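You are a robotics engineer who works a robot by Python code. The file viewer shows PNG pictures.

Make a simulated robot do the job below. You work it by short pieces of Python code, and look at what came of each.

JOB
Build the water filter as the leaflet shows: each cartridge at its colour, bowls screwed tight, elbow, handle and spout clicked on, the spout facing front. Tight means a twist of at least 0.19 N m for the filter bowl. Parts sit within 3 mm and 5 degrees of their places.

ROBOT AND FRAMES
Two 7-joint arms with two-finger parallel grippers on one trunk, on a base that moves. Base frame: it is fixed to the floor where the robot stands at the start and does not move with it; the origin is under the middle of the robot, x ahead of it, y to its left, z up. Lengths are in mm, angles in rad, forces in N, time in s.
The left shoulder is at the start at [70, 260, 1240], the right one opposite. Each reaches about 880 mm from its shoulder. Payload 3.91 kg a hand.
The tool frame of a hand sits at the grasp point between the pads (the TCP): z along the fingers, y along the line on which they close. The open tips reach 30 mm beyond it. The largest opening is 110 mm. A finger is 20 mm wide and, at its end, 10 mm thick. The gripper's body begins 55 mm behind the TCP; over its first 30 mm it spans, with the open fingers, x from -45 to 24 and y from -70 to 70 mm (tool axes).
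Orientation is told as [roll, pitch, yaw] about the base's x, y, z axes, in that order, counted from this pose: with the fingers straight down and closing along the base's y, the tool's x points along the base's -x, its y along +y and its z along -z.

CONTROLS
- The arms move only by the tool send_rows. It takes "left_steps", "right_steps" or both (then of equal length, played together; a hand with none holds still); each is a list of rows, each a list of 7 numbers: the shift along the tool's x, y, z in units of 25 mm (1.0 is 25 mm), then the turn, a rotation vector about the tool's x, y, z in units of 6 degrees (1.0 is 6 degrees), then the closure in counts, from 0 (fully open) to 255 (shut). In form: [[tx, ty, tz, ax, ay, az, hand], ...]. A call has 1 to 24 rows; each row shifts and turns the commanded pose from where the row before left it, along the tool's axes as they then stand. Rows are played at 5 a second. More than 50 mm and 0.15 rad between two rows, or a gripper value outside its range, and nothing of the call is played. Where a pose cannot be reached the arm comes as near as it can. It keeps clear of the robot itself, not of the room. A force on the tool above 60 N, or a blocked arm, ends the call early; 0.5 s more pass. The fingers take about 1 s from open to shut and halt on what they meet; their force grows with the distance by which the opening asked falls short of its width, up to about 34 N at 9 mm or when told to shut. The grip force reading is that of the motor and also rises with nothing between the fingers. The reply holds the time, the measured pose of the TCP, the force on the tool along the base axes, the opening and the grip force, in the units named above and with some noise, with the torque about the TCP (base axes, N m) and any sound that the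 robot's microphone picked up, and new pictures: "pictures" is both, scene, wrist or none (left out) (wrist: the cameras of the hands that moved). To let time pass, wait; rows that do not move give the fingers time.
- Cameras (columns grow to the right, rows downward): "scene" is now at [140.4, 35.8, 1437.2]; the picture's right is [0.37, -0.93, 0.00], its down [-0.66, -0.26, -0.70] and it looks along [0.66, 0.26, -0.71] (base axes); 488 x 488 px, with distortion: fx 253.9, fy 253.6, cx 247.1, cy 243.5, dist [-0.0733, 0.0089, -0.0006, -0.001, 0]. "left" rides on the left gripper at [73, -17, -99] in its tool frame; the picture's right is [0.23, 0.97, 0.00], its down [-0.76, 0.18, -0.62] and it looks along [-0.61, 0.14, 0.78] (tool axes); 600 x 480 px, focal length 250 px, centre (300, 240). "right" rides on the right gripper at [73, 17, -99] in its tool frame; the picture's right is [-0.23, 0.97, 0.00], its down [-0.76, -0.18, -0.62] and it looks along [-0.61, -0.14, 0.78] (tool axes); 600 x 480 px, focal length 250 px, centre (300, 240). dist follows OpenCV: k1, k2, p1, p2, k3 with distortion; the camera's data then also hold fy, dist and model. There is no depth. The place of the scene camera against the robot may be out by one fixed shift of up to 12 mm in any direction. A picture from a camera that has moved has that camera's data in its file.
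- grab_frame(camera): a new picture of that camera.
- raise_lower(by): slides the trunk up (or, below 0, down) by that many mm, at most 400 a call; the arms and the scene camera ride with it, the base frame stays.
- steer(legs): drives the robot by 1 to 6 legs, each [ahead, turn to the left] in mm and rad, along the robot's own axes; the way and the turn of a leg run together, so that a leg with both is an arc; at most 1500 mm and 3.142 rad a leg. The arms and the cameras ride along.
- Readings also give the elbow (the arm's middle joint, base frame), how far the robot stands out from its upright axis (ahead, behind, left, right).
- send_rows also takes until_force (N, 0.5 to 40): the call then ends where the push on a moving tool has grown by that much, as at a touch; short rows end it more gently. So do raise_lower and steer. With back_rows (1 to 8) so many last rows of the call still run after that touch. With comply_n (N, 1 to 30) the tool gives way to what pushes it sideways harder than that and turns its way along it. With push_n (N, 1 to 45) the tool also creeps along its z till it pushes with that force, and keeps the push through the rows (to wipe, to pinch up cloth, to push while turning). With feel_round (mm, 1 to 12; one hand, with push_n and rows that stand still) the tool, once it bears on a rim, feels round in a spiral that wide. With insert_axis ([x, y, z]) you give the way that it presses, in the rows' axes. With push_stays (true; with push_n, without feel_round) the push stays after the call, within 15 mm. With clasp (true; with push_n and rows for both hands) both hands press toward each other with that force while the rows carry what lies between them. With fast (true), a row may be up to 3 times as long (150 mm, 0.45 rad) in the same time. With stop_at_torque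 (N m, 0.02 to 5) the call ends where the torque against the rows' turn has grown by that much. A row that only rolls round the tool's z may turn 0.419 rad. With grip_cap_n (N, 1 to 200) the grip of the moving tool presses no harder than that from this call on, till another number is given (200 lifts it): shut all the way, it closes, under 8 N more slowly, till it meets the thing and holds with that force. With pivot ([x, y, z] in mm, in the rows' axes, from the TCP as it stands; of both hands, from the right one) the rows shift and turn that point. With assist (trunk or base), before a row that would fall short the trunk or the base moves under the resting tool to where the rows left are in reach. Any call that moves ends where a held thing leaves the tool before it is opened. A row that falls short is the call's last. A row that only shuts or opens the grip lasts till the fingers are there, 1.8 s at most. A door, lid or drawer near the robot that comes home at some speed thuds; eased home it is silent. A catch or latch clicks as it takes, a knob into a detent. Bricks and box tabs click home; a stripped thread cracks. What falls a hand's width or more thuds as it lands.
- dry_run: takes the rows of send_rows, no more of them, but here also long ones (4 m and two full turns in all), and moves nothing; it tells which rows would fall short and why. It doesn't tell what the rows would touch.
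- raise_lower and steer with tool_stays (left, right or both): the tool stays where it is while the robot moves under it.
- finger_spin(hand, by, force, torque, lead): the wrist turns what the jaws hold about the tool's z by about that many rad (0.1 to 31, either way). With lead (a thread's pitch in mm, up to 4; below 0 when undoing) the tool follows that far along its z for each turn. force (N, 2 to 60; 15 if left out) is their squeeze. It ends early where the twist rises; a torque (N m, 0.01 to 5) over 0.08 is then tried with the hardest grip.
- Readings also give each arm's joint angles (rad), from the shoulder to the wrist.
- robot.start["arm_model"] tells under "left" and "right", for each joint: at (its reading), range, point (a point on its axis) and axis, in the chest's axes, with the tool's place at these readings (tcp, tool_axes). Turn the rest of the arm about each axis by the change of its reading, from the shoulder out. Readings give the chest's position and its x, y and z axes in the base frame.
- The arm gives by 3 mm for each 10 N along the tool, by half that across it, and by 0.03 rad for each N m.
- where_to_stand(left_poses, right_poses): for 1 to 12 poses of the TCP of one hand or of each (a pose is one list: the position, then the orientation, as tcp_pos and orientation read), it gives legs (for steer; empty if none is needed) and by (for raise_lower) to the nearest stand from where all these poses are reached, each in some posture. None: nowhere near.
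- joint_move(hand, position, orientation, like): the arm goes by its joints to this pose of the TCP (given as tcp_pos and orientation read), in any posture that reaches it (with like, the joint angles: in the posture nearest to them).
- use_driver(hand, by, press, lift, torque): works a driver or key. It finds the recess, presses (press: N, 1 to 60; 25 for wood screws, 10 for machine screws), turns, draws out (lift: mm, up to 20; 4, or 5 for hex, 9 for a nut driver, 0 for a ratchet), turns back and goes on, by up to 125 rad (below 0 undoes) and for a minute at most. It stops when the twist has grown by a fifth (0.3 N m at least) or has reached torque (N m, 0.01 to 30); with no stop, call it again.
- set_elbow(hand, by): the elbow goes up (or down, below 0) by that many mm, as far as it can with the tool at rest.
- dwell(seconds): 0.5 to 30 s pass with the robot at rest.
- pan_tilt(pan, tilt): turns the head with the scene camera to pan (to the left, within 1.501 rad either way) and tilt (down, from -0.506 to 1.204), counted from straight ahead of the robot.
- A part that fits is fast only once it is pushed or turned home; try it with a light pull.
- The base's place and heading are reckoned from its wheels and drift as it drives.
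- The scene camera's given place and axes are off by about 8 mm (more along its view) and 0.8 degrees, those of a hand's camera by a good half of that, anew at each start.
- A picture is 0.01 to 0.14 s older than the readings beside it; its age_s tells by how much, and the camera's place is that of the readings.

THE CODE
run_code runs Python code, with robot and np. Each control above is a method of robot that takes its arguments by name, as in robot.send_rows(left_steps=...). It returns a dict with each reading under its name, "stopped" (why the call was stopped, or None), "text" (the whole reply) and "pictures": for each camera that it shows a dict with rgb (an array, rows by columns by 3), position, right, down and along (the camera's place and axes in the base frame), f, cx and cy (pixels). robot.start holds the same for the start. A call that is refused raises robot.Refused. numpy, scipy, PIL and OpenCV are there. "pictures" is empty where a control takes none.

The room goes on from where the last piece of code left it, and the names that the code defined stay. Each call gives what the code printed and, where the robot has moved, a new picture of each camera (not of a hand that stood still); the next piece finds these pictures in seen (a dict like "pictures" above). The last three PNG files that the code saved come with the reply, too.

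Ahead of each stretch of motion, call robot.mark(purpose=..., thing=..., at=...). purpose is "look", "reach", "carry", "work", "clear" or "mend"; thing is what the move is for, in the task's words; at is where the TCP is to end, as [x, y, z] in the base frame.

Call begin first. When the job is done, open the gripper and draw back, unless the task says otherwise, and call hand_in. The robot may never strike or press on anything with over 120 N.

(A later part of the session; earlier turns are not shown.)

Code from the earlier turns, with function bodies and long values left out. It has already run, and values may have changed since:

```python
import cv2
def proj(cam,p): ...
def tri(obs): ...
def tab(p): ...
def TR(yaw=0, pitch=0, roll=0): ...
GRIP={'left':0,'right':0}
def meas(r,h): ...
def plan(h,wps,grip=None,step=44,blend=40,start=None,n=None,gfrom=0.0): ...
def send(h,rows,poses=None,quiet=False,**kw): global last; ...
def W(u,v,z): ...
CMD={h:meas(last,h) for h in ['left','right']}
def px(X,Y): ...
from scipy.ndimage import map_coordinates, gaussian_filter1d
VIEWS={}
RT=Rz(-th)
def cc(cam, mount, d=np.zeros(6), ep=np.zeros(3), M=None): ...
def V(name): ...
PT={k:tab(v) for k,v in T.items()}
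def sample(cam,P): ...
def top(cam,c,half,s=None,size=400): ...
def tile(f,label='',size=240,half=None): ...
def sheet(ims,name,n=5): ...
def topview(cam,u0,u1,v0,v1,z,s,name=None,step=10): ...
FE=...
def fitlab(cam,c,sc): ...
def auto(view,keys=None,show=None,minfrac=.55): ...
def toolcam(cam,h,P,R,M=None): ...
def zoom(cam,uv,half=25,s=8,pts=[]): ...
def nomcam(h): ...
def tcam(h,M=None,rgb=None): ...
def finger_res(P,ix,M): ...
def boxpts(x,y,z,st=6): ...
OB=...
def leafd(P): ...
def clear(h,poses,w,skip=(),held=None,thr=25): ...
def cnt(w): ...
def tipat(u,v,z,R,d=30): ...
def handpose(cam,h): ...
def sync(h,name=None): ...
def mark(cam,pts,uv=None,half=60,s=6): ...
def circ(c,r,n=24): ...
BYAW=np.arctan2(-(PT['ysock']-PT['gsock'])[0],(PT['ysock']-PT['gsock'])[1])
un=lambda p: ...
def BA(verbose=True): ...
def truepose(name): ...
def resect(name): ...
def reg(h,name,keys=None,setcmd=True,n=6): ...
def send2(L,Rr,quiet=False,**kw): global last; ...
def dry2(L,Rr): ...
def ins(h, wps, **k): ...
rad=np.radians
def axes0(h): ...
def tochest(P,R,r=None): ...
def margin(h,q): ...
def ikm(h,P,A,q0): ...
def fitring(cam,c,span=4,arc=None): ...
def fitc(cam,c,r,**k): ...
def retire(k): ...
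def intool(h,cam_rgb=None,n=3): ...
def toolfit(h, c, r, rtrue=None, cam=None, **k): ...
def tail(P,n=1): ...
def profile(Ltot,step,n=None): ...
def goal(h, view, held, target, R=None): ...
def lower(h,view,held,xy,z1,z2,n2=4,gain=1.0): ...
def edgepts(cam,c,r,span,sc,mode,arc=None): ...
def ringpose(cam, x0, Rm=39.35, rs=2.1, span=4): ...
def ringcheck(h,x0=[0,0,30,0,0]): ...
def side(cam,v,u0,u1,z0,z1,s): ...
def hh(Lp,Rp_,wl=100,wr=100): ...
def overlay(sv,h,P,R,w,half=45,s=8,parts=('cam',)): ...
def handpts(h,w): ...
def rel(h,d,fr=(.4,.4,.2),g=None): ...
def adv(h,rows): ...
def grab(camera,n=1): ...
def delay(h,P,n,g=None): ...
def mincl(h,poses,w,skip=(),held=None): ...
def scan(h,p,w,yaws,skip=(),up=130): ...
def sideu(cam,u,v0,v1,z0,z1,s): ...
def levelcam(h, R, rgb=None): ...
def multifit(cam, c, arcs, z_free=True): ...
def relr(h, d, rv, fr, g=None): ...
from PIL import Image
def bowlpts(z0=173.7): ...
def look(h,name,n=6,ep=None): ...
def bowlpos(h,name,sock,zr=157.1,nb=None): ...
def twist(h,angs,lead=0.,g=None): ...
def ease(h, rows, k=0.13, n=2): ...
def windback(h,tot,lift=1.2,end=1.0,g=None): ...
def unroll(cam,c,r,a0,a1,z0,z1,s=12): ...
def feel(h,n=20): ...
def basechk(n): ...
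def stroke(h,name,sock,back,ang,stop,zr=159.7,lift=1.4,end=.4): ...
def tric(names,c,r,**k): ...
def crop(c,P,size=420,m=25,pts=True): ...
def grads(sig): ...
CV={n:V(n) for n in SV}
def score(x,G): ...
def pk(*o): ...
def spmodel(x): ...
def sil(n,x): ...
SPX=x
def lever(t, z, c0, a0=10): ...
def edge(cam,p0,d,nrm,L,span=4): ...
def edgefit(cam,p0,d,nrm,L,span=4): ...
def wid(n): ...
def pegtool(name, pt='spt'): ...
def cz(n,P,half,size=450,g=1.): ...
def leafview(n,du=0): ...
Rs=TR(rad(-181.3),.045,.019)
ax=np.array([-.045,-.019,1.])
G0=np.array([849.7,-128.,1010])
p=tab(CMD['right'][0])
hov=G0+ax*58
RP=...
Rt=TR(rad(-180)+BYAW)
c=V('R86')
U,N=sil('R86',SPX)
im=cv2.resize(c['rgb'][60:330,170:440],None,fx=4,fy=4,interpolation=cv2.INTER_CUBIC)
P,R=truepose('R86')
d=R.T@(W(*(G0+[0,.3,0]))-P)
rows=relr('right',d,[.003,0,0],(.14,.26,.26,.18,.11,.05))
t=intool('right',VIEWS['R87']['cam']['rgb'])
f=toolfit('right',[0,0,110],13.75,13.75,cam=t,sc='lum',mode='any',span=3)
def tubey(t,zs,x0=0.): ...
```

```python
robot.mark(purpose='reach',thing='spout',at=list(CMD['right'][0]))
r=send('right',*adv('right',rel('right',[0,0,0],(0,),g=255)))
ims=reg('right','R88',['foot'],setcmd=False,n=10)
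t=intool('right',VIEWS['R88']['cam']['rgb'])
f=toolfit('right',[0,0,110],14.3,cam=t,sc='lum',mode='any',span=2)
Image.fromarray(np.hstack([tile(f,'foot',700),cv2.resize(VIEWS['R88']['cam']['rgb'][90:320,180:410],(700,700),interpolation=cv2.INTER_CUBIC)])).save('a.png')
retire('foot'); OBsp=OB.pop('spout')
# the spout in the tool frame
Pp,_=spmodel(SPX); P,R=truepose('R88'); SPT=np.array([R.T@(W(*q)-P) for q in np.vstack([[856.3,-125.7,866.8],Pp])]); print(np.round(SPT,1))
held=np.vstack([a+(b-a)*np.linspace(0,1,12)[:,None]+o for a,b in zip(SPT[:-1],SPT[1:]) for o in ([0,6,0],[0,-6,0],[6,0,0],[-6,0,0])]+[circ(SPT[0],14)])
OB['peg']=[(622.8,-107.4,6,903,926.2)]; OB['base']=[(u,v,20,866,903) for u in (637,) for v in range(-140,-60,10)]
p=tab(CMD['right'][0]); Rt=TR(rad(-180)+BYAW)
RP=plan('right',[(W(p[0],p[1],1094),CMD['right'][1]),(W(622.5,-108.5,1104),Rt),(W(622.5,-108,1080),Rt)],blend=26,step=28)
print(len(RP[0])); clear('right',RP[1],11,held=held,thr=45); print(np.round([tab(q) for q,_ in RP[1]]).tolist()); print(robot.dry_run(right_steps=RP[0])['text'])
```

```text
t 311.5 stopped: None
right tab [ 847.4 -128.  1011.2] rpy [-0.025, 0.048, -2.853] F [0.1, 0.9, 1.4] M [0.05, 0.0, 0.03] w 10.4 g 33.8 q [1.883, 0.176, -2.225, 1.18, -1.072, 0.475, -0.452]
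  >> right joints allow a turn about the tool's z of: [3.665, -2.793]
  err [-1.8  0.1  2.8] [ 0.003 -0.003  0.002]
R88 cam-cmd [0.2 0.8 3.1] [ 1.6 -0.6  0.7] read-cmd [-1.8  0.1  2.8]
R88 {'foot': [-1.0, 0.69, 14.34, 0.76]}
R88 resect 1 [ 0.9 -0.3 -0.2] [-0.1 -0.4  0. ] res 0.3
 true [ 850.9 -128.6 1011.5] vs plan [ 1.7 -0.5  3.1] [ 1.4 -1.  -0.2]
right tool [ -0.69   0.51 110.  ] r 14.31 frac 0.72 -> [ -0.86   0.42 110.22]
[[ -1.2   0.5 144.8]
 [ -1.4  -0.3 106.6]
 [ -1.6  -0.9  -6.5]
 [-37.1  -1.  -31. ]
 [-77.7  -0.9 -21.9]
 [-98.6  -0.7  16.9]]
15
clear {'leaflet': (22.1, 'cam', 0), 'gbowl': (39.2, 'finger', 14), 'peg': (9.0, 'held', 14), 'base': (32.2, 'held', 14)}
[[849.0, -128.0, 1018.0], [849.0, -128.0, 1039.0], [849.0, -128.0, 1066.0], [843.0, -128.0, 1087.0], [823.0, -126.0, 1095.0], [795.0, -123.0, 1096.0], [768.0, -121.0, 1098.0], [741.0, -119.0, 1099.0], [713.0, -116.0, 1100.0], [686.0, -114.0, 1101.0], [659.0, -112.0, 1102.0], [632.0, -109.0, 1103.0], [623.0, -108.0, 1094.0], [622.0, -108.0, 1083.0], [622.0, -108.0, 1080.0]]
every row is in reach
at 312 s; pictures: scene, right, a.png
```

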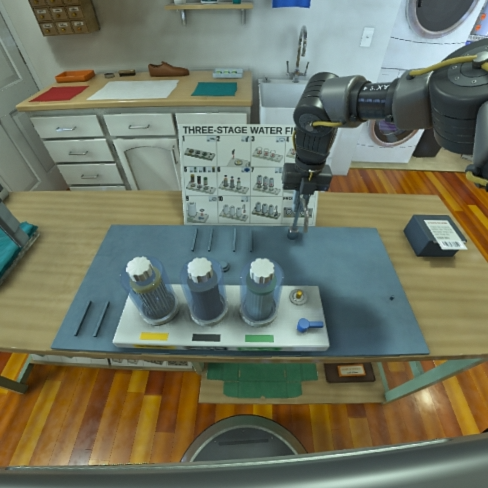

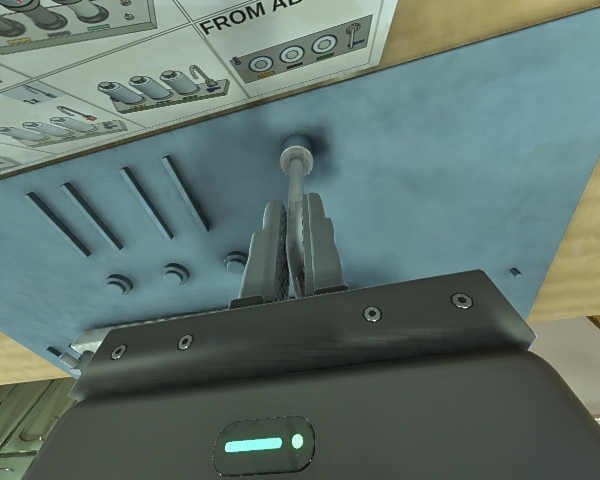

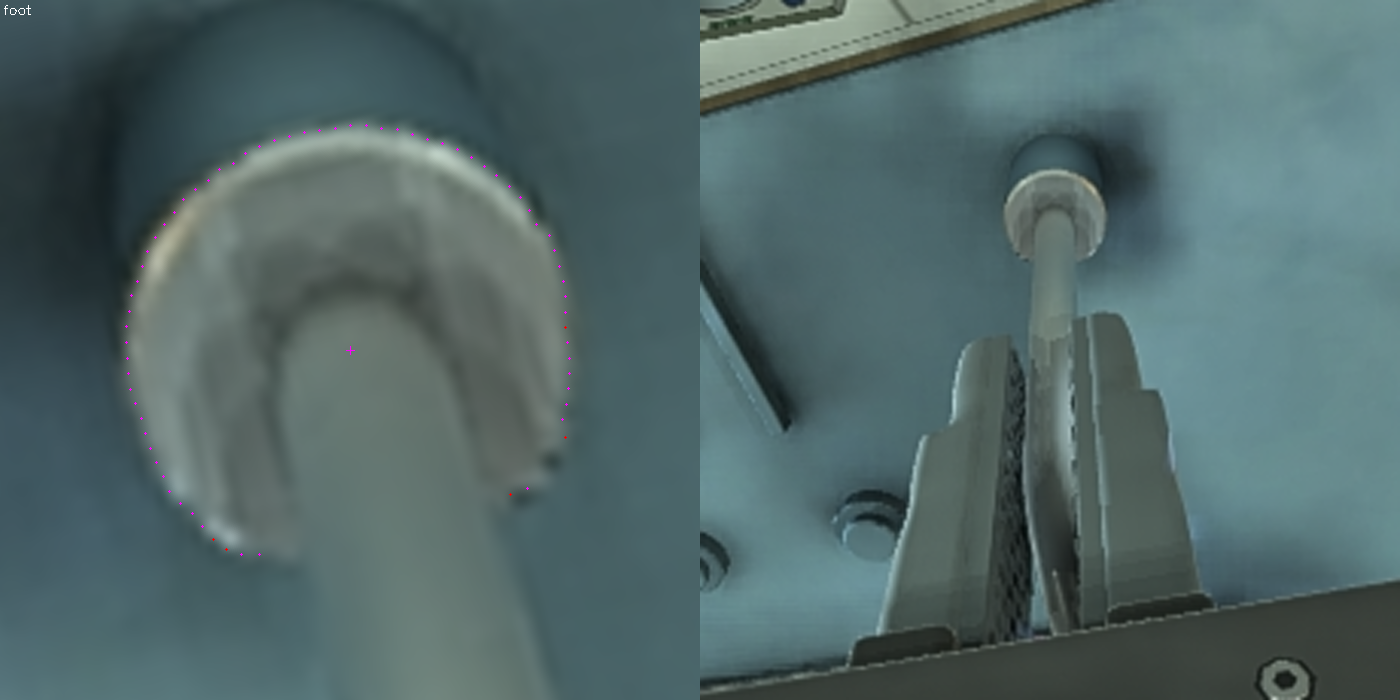

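```python
robot.mark(purpose='carry',thing='spout to its peg',at=list(W(622.8,-107.4,1080)))
r=send('right',*RP)
c=look('right','R89',10); t=intool('right',c['rgb'])
f=toolfit('right',[-.7,.5,110],14.3,cam=t,sc='lum',mode='any',span=2)
Image.fromarray(np.hstack([tile(f,'foot',700,half=30),cv2.resize(c['rgb'][80:240,215:375],(700,700),interpolation=cv2.INTER_CUBIC)])).save('a.png')
Image.fromarray(topview(V('R89'),495,680,-175,30,902,4)).save('b.png')
```

```text
t 314.9 stopped: None
right tab [ 620.7 -109.1 1080. ] rpy [-0.003, 0.004, -2.841] F [-0.2, -0.2, -0.4] M [0.04, -0.02, -0.01] w 10.3 g 34.4 q [2.114, 0.372, -1.93, 2.173, -1.159, 0.328, 0.276]
  >> right joints allow a turn about the tool's z of: [2.618, -3.316]
  err [-1.8 -1.1  0. ] [ 0.004 -0.003  0.001]
R89 cam-cmd [ 0.3 -1.1 -0.2] [ 1.2 -1.7  1.5] read-cmd [-1.8 -1.1  0. ]
right tool [ -1.26   0.2  110.  ] r 14.43 frac 0.69 -> [-1.4300e+00  1.1000e-01  1.1022e+02]
at 315 s; pictures: scene, right, a.png, b.png
```

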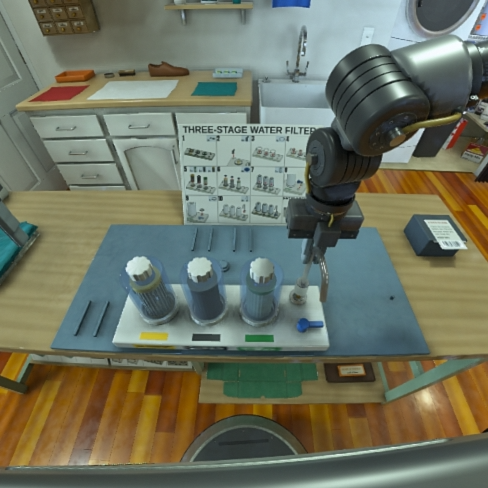

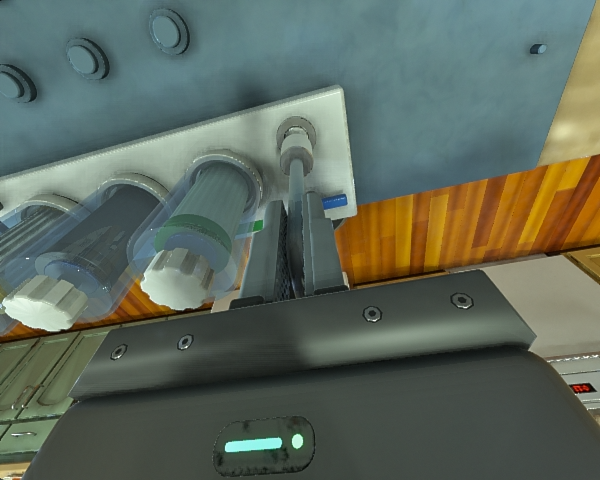

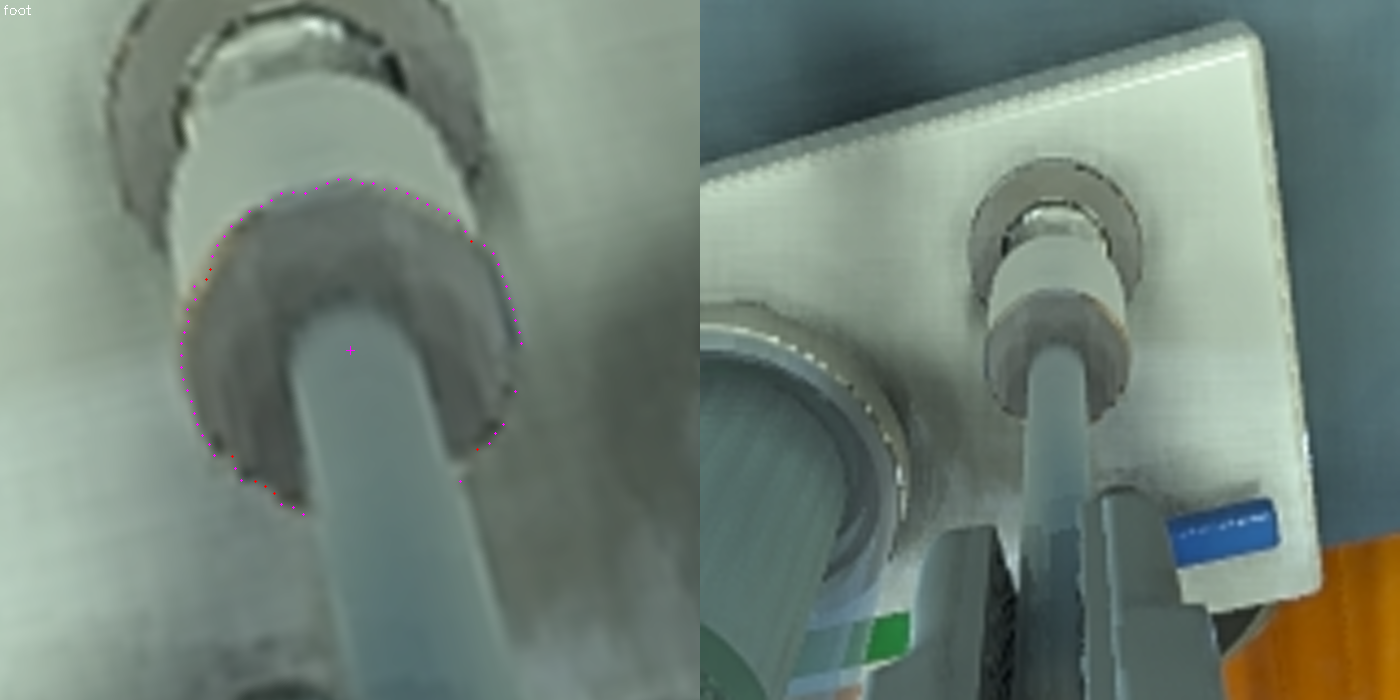

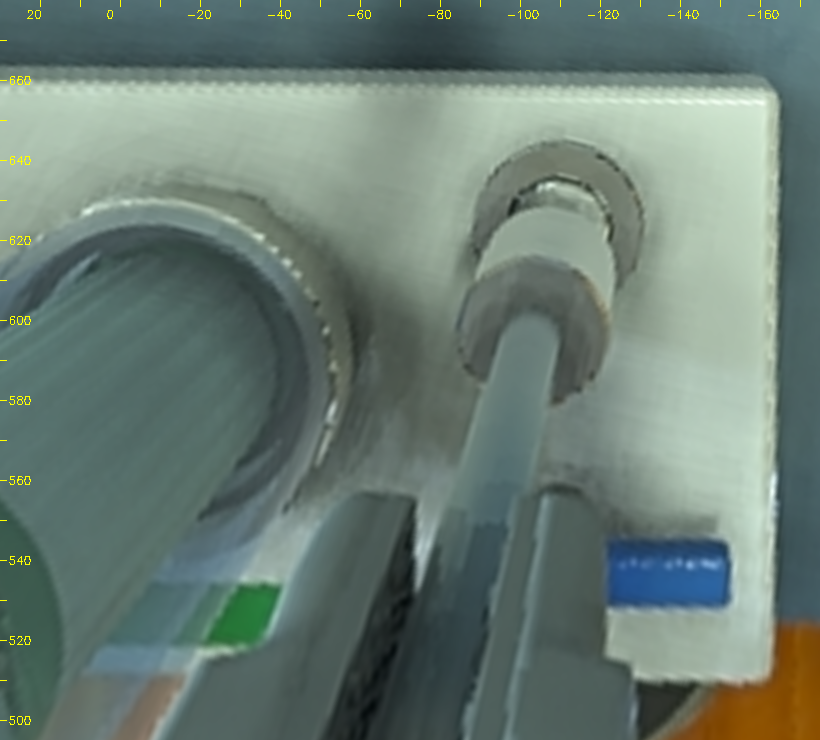

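```python
def spoutalign(name,zc,show=True):
    t=intool('right',VIEWS[name]['cam']['rgb']); P,R=truepose(name); out=[]
    f=fitc(t,np.array([-1.2,.2,110]),14.35,sc='lum',mode='any',span=1.5,fixr=True); out.append(tile(f,'foot top',400,half=22))
    g=fitc(t,np.array([-1.2,.3,144.5]),14.2,sc='lum',mode='any',span=1.5,arc=[(-85,85)],fixr=True); out.append(tile(g,'foot bottom',400,half=22))
    k=fitc(t,np.array([0,0,zc]),20.85,sc='lum',mode='out',span=3,arc=[(-105,105)]); out.append(tile(k,'collar',400,half=28))
    k2=fitc(t,k['c'],13.1,sc='dark',mode='line',span=1.5,arc=[(-70,70)],fixr=True); out.append(tile(k2,'collar in',400,half=28))
    print('foot top',np.round(f['c'],2),'bottom',np.round(g['c'],2),round(g['frac'],2),'collar',np.round(k['c'],2),round(k['r'],2),round(k['frac'],2),'inner',np.round(k2['c'],2),round(k2['frac'],2),'tool z',np.round(RT@R[:,2]*1e3,1))
    if show: sheet(out,'a.png',4)
spoutalign('R89',171)
# yaw of the tool against the base's right edge
c=V('R89'); vs=[edgefit(c,[u0,-163,902],[1,0,0],[0,1,0],15) for u0 in (550,580,610,635)]; print(vs)
c=V('R48'); vs=[edgefit(c,[u0,-161,902],[1,0,0],[0,1,0],15) for u0 in (550,580,610,635)]; print(vs)
cs=look('scene','S89',10); c=V('S89'); P,R=truepose('R89'); Q=np.array([tab(P+R@q) for q in SPT]); print(np.round(Q,1))
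uv=proj(c,Q); ce=(uv.min(0)+uv.max(0))/2; Image.fromarray(zoom(c,ce,40,10,uv)).save('s.png')
```

```text
foot top [ -1.19   0.23 110.  ] bottom [ -0.63   0.15 144.5 ] 0.65 collar [  1.85   0.85 171.  ] 20.97 0.93 inner [1.40e-01 6.90e-01 1.71e+02] 0.85 tool z [    1.7     1.2 -1000. ]
[np.float64(-1.0000000000000107), np.float64(-0.9500000000000108), np.float64(-1.20000000000001), np.float64(-1.5000000000000089)]
[np.float64(0.9999999999999822), np.float64(0.799999999999983), np.float64(0.5499999999999838), np.float64(0.2999999999999847)]
[[ 622.5 -109.9  935.2]
 [ 622.2 -109.1  973.4]
 [ 621.9 -108.7 1086.5]
 [ 586.3 -108.2 1111. ]
 [ 545.7 -107.9 1101.8]
 [ 524.9 -107.8 1063. ]]
at 315 s; pictures: a.png, s.png
```

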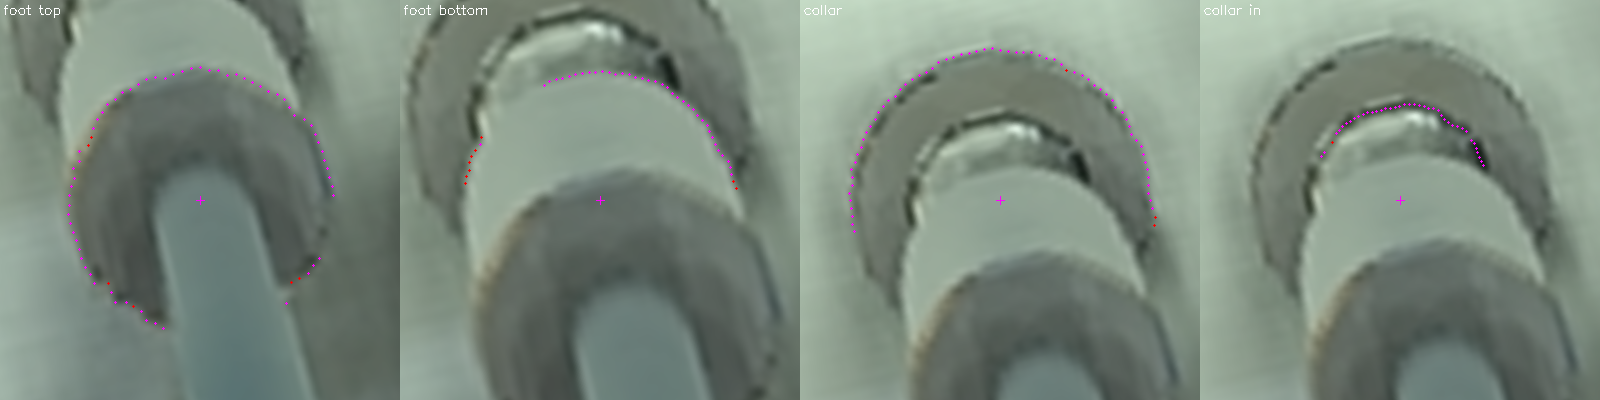

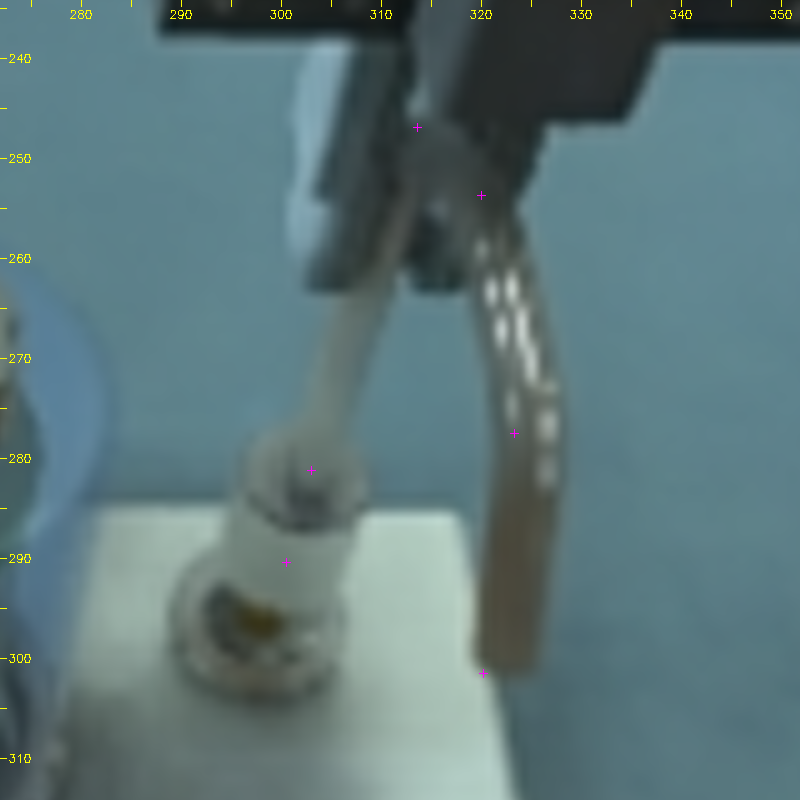

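```python
PT['gknob']=np.array([592,-14,1065.3]); PT['kknob']=np.array([593.2,98.1,1065.3]); PT['yknob']=np.array([594.5,210.1,1065.3])
c=V('S89')
for k in ('gknob','kknob','yknob'):
    f=fitc(c,PT[k],21.5,sc='lum',mode='in',span=3,arc=[(-120,120)]); print(k,np.round(f['c']-PT[k],1),round(f['r'],1),f['frac'])
for k,col in (('ylab','yellow'),('klab','dark'),('glab','green')): print(k,np.round(fitlab(c,PT[k],col)['c'][:2]-PT[k][:2],1))
def across(c,a,b,ts=(.2,.35,.5,.65,.8)):
    o=[]; vs=np.arange(-16,16,.1)
    for t_ in ts:
        q=a+(b-a)*t_; s=sample(c,q+vs[:,None]*np.array([0,1.,0])); g=np.linalg.norm(gaussian_filter1d(s,6,axis=0,order=1,mode='nearest'),axis=1)
        best=max(((g[i]+g[j],vs[i],vs[j]) for i in range(len(vs)) for j in range(i+95,min(i+130,len(vs)))))
        o.append((round((best[1]+best[2])/2,1),round(best[2]-best[1],1)))
    return o
print('outlet leg',across(c,Q[4],Q[5],(.3,.45,.6,.75,.9)))
print('riser',across(c,Q[1],Q[2],(.15,.22,.3,.37,.45)))
# the same check on the spout while it stood on its stand
c=V('S80'); Pp,_=spmodel(SPX); print('before: outlet leg',across(c,Pp[3],Pp[4],(.6,.75,.9)),'riser',across(c,Pp[0],Pp[1],(.2,.35,.5)))
c=V('R86'); print('R86 arch',across(c,Pp[1],Pp[2],(.4,.6,.8)),across(c,Pp[2],Pp[3],(.2,.5,.8)),across(c,Pp[0],Pp[1],(.3,.6,.8)))
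c=V('R73'); print('R73 outlet'); uv=proj(c,Pp[3:]); print(uv)
Image.fromarray(zoom(c,uv[1],70,6,uv)).save('a.png')
```

```text
gknob [2.  0.4 0. ] 20.2 0.4375
kknob [ 1.3 -0.8  0. ] 21.5 0.7
yknob [ 1.2 -0.6  0. ] 21.5 0.6625
ylab [ 0.4 -0.7]
klab [ 0.5 -1. ]
glab [ 0.2 -1. ]
outlet leg [(np.float64(-2.8), np.float64(11.3)), (np.float64(-1.2), np.float64(12.9)), (np.float64(-2.6), np.float64(11.6)), (np.float64(-3.3), np.float64(11.3)), (np.float64(-3.3), np.float64(10.4))]
riser [(np.float64(-0.0), np.float64(12.8)), (np.float64(0.0), np.float64(10.7)), (np.float64(-1.1), np.float64(9.5)), (np.float64(-1.0), np.float64(9.9)), (np.float64(-0.4), np.float64(11.7))]
before: outlet leg [(np.float64(-0.1), np.float64(12.1)), (np.float64(-0.7), np.float64(12.0)), (np.float64(-0.4), np.float64(9.6))] riser [(np.float64(0.3), np.float64(11.5)), (np.float64(0.4), np.float64(11.3)), (np.float64(-0.8), np.float64(9.5))]
R86 arch [(np.float64(-0.7), np.float64(9.5)), (np.float64(-0.6), np.float64(9.5)), (np.float64(2.4), np.float64(9.5))] [(np.float64(-10.1), np.float64(10.4)), (np.float64(-10.0), np.float64(10.4)), (np.float64(-9.5), np.float64(10.0))] [(np.float64(-1.2), np.float64(12.9)), (np.float64(0.5), np.float64(10.9)), (np.float64(0.7), np.float64(11.1))]
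R73 outlet
[[-87.10145119 418.51650307]
 [176.76164112 225.45590924]]
at 315 s; pictures: a.png
```

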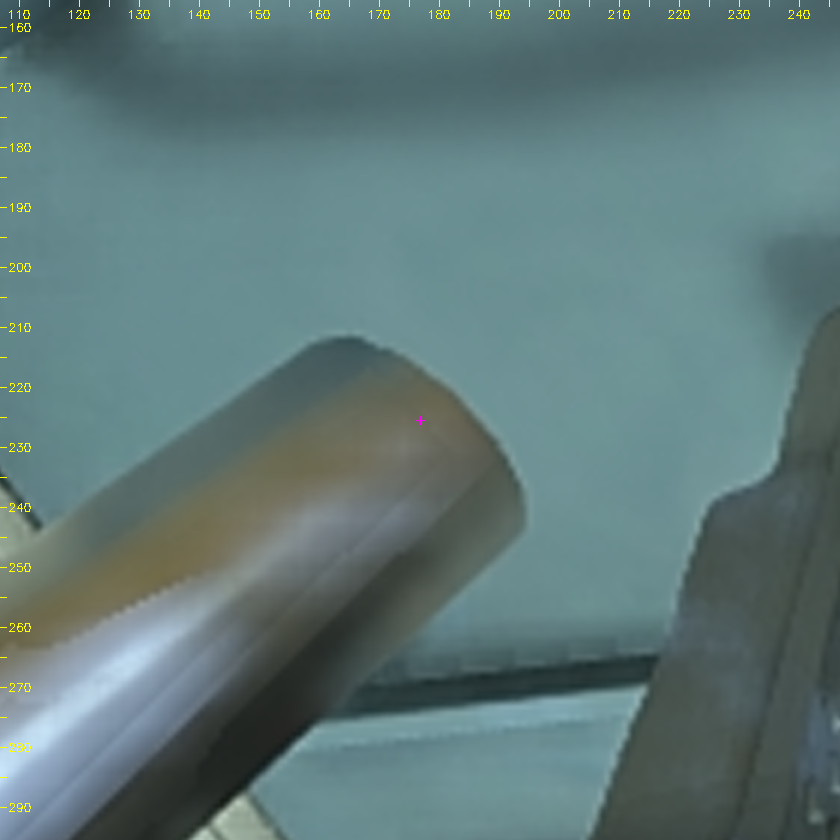

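```python
robot.mark(purpose='carry',thing='spout onto its peg',at=list(W(622.8,-107.4,1054)))
rows=relr('right',[.8,.6,5],[0,0,-.026],(.5,.5))+rel('right',[0,0,22],[1/11]*11)
r=send('right',*adv('right',rows),until_force=4)
c=look('right','R90',10); P,R=truepose('R90'); print(np.round(tab(P),1))
spoutalign('R90',(tab(P)[2]+tab(meas(r,'right')[0])[2]+1)/2-909)
```

```text
t 317.8 stopped: None
right tab [ 622.7 -106.8 1054.9] rpy [0.001, 0.001, -2.863] F [-0.3, -0.9, -0.9] M [0.0, 0.01, 0.01] w 10.3 g 34.4 q [2.054, 0.358, -1.951, 2.169, -1.155, 0.26, 0.298]
  >> right joints allow a turn about the tool's z of: [2.618, -3.316]
  err [-0.6  1.9  1.9] [-0.001 -0.001  0.005]
R90 cam-cmd [-0.   1.   1.3] [-1.  -1.2  4.1] read-cmd [-0.6  1.9  1.9]
[ 623.9 -108.1 1054.5]
foot top [ -1.29   0.47 110.  ] bottom [ -0.89   0.3  144.5 ] 0.91 collar [  0.62   0.64 146.21] 21.06 1.0 inner [ 1.1800e+00 -5.0000e-02  1.4621e+02] 0.66 tool z [    1.2    -1.  -1000. ]
at 318 s; pictures: scene, right, a.png
```

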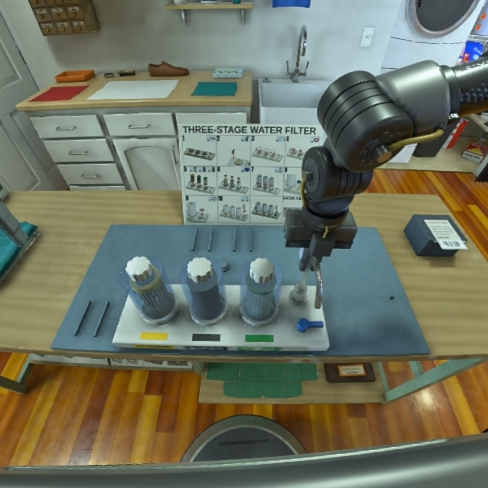

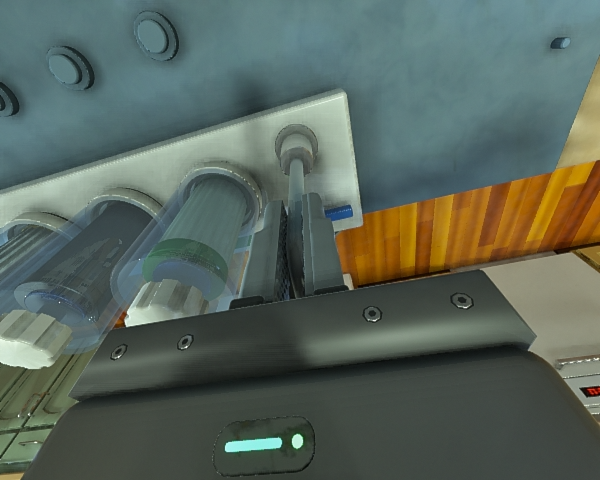

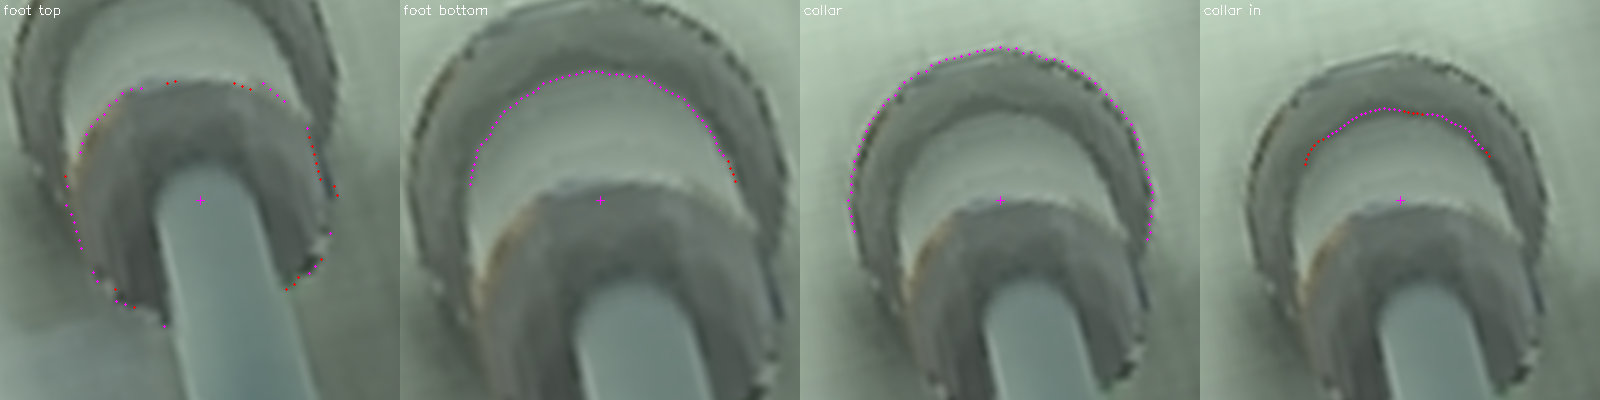

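```python
def spoutyaw(name,z0):
    cs=look('scene',name,12); c=V(name)
    loc=SPT-SPT[0]; Q=np.c_[622.8+loc[:,0]+.4,-107.4+0*loc[:,0]+.011*-loc[:,0],z0-loc[:,2]]
    a=across(c,Q[4],Q[5],(.45,.6,.75,.9)); b=across(c,Q[1],Q[2],(.1,.15,.22,.3,.37,.45))
    A=np.median([x[0] for x in a]); B=np.median([x[0] for x in b]); print('outlet',[float(x[0]) for x in a],'riser',[float(x[0]) for x in b],'yaw error deg %.1f'%np.degrees(-(A-B)/90))
    uv=proj(c,Q); ce=(uv.min(0)+uv.max(0))/2; Image.fromarray(zoom(c,ce,45,9,uv)).save('s.png')
spoutyaw('S90',909.9)
```

```text
outlet [-1.6, -1.9, -1.5, -2.0] riser [-1.1, -2.6, -2.0, -0.4, -1.3, -1.6] yaw error deg 0.2
at 318 s; pictures: s.png
```

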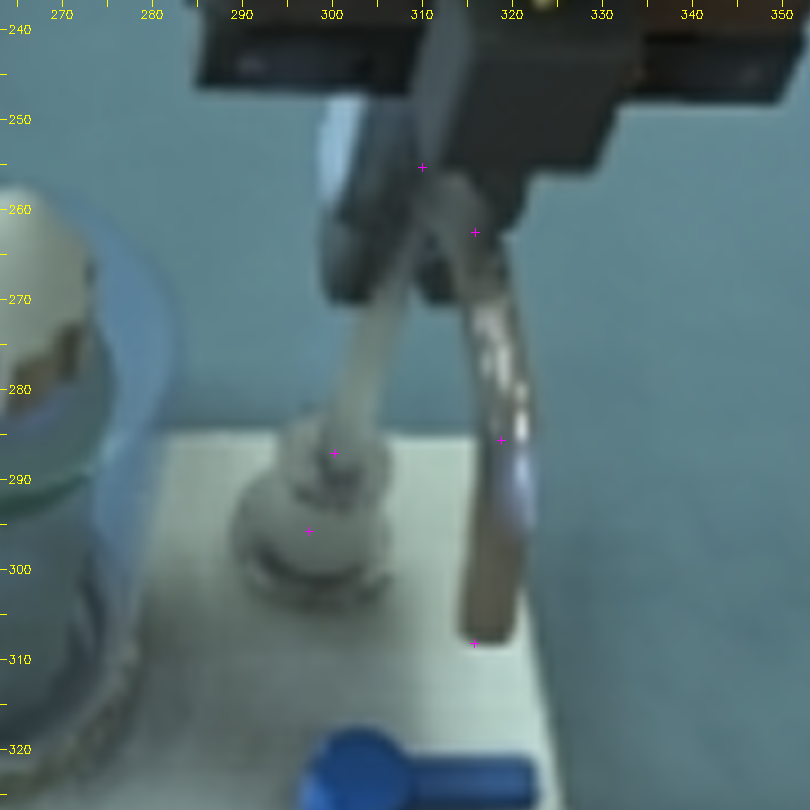

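```python
robot.mark(purpose='work',thing='click the spout on',at=list(W(622.8,-107.4,1053)))
r=send('right',rel('right',[0,0,0],(0,0,0,0,0)),push_n=18)
c=look('right','R91',10); P,R=truepose('R91'); print(np.round(tab(P),1))
spoutalign('R91',(tab(P)[2]+tab(meas(r,'right')[0])[2]+1)/2-909)
```

```text
t 319.0 stopped: None
right tab [ 622.4 -108.  1052.4] rpy [-0.001, 0.001, -2.864] F [4.1, -2.1, 17.2] M [0.06, 0.25, 0.1] w 10.3 g 33.8 q [2.047, 0.361, -1.951, 2.164, -1.155, 0.255, 0.29]
  >> right joints allow a turn about the tool's z of: [2.618, -3.316]
  >> heard: snap
R91 cam-cmd [ 2.7 -0.3  0.3] [ 2.1 -1.  -1.5] read-cmd [0. 0. 0.]
[ 625.7 -108.8 1052.9]
foot top [ -2.45   0.63 110.  ] bottom [-3.140e+00 -5.000e-02  1.445e+02] 0.95 collar [ -0.49   0.51 144.17] 21.0 0.97 inner [-6.0000e-02 -4.2000e-01  1.4417e+02] 0.57 tool z [    2.      3.1 -1000. ]
at 319 s; pictures: scene, a.png
```

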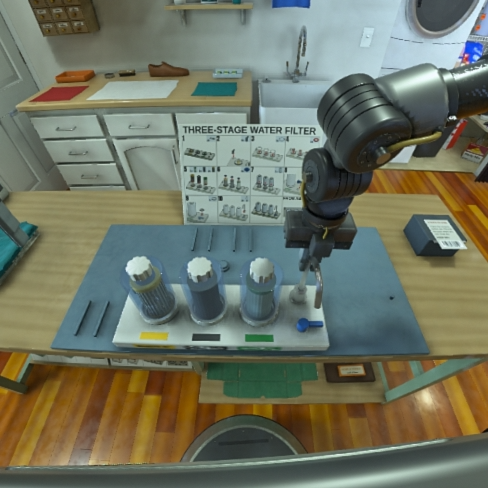

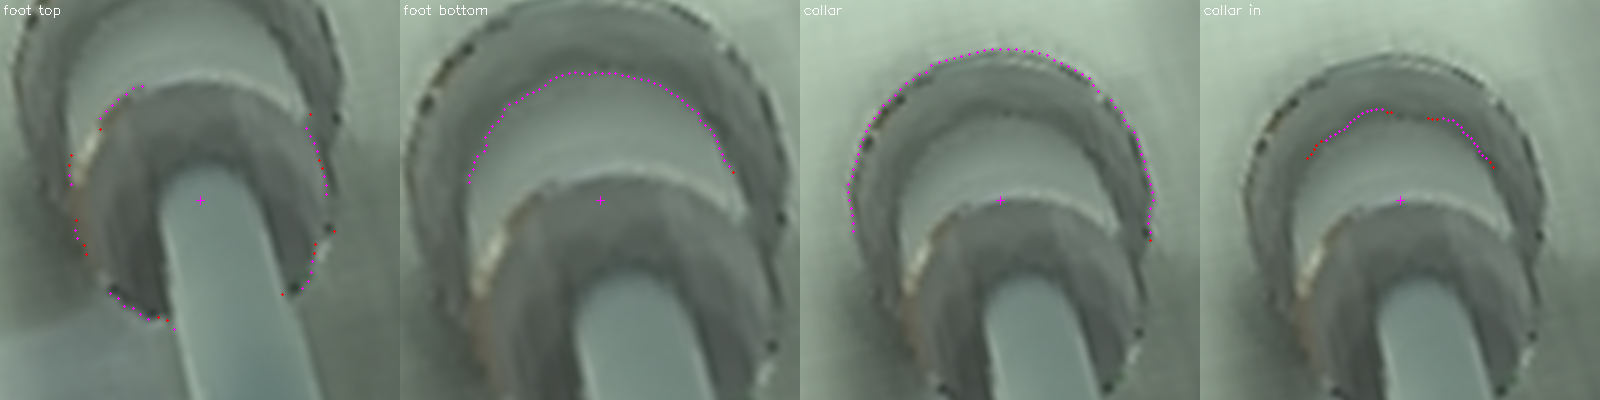

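```python
OB['spout']=[(622.8+q[0]+1.2,-107.4,6,909+144.8-q[2]-5,909+144.8-q[2]+5) for a,b in zip(SPT[:-1],SPT[1:]) for q in a+(b-a)*np.linspace(0,1,12)[:,None]]
A_R=adv('right',rel('right',[0,0,0],(0,),g=cnt(40)))
g0=dict(GRIP); GRIP['right']=cnt(40); p=tab(CMD['right'][0])
RP=plan('right',[(W(p[0],p[1],1150),CMD['right'][1]),(W(620,-290,1185),TR(rad(-200)))],blend=30,step=34,grip=cnt(70),gfrom=.4,start=A_R[1][-1])
GRIP.update(g0)
print(len(RP[0])); clear('right',RP[1],40,thr=45); res=robot.dry_run(right_steps=A_R[0]+RP[0])['text']; print(res); assert 'every row' in res
robot.mark(purpose='clear',thing='let go of the spout and draw back',at=list(W(620,-290,1185)))
r=send('right',*A_R); assert r['right_width']>35
r=send('right',*RP)
spoutyaw('S92',909); basechk('S93')
Image.fromarray(cv2.resize(VIEWS['S93']['cam']['rgb'][225:365,100:340],None,fx=6,fy=6,interpolation=cv2.INTER_CUBIC)).save('a.png')
c=look('right','R92',10); Image.fromarray(cv2.resize(c['rgb'][40:340,0:300],None,fx=3.5,fy=3.5,interpolation=cv2.INTER_CUBIC)).save('r.png')
```

```text
12
clear {'gcart': (38.9, 'finger', 0), 'gbowl': (22.6, 'finger', 0), 'spout': (13.4, 'finger', 0)}
every row is in reach
t 320.2 stopped: None
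right tab [ 624.2 -108.4 1052.9] rpy [-0.003, 0.001, -2.862] F [-0.2, 0.1, -0.5] M [-0.03, -0.02, -0.02] w 40.3 g 0.0 q [2.047, 0.365, -1.951, 2.166, -1.155, 0.255, 0.286]
  >> right joints allow a turn about the tool's z of: [2.618, -3.316]
  err [ 1.8 -0.4  0.5] [0.002 0.001 0.002]
t 322.9 stopped: None
right tab [ 620.4 -289.9 1177.1] rpy [-0.003, 0.003, 3.101] F [-0.9, 0.7, 0.0] M [-0.01, -0.01, -0.03] w 70.6 g 0.0 q [2.517, 0.787, -2.171, 2.182, -1.312, 0.579, 0.108]
  >> right joints allow a turn about the tool's z of: [2.793, -3.142]
  err [ 0.4  0.1 -7.9] [ 0.003 -0.003 -0.002]
outlet [-2.4, -2.5, -3.2, -2.7] riser [-2.8, -1.8, -1.5, -1.0, -1.0, -1.0] yaw error deg 0.9
S93 [array([ 0.5, -1.2]), array([ 0.7, -1.4]), array([ 0.2, -1.3])]
R92 cam-cmd [ 2.2 -0.  -7.2] [ 2.8 -5.2 -1.9] read-cmd [ 0.4  0.1 -7.9]
at 323 s; pictures: scene, right, s.png, a.png, r.png
```

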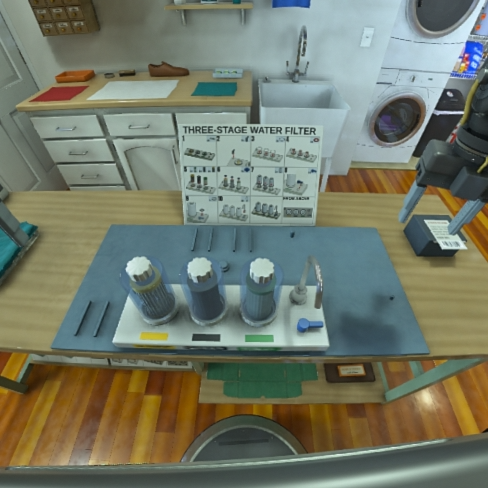

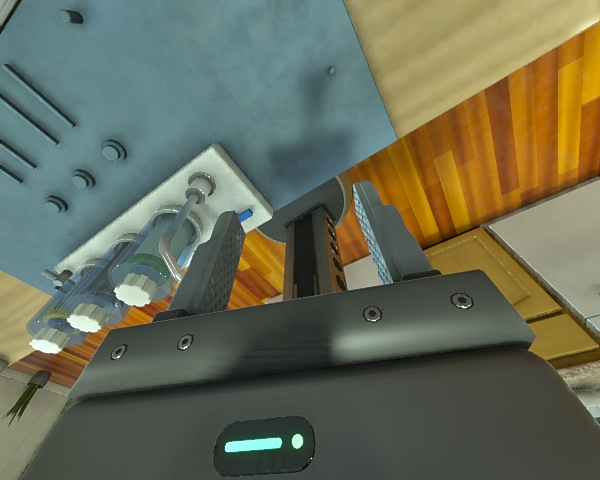

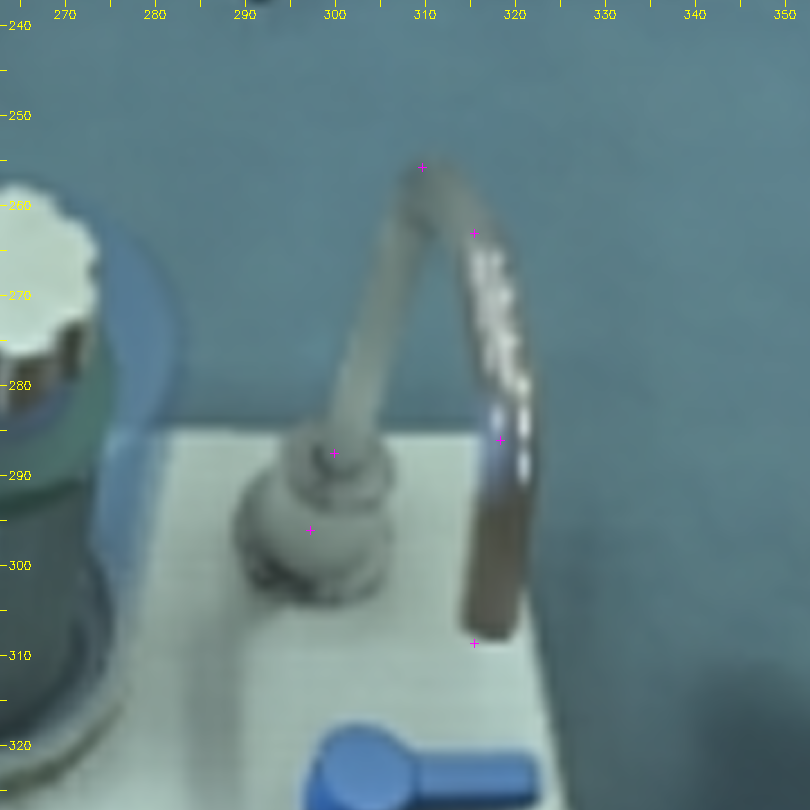

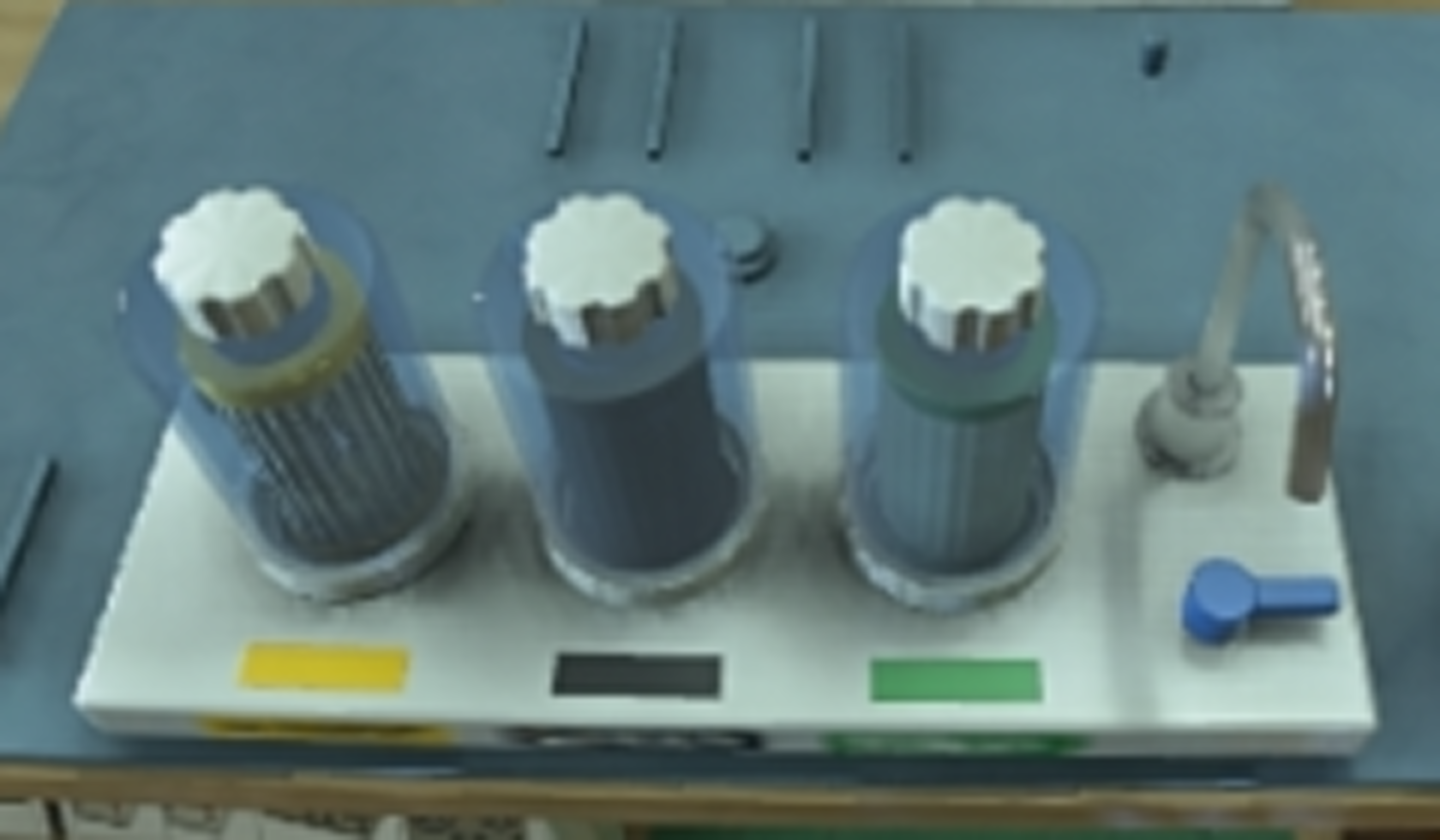

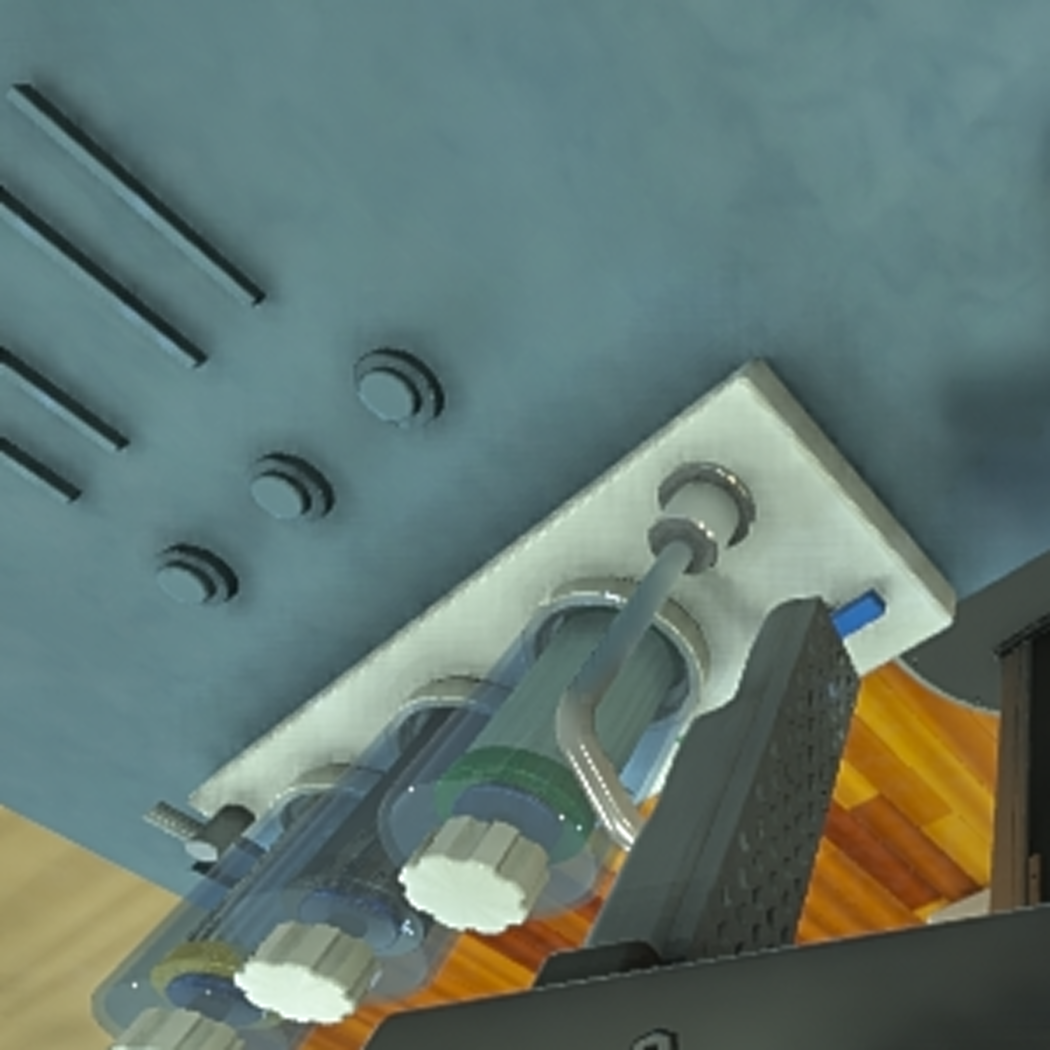

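```python
c=look('left','L92',10)
for k in ('gknob','kknob','yknob'):
    obs=[]
    for n in ('S93','R92','L92','R89'):
        cam=V(n); uv=proj(cam,PT[k])
        if not(15<uv[0]<585 and 15<uv[1]<(345 if n[0]=='R' else 300 if n[0]=='L' else 480)): continue
        a=np.degrees(np.arctan2(*(PT[k]-cam['position'])[1::-1]))
        f=fitc(cam,PT[k],21.3,sc='lum',mode='in',span=3.5,arc=[(a-100,a+100)],fixr=True)
        if f: obs.append((cam,*proj(cam,f['c'])))
    print(k,len(obs),np.round(tri(obs)[0],1))
a=cv2.resize(VIEWS['R87']['cam']['rgb'][0:130,60:390],None,fx=4,fy=4,interpolation=cv2.INTER_CUBIC)
b=cv2.resize(c['rgb'][40:260,270:600],None,fx=4,fy=4,interpolation=cv2.INTER_CUBIC)
Image.fromarray(np.vstack([a,b])).save('a.png')
s0=VIEWS['S11']['cam']['rgb']; s1=VIEWS['S93']['cam']['rgb']
Image.fromarray(cv2.resize(np.hstack([s0[100:400],s1[100:400]]),None,fx=1.9,fy=1.9,interpolation=cv2.INTER_CUBIC)).save('b.png')
```

```text
L92 cam-cmd [-3.2  0.1 -1.3] [-1.7  0.7  7.6] read-cmd [-2.9 -0.4 -2. ]
gknob 3 [ 593.   -15.4 1066.3]
kknob 4 [ 593.9   96.4 1066.5]
yknob 2 [ 594.6  208.6 1066.9]
at 323 s; pictures: a.png, b.png
```

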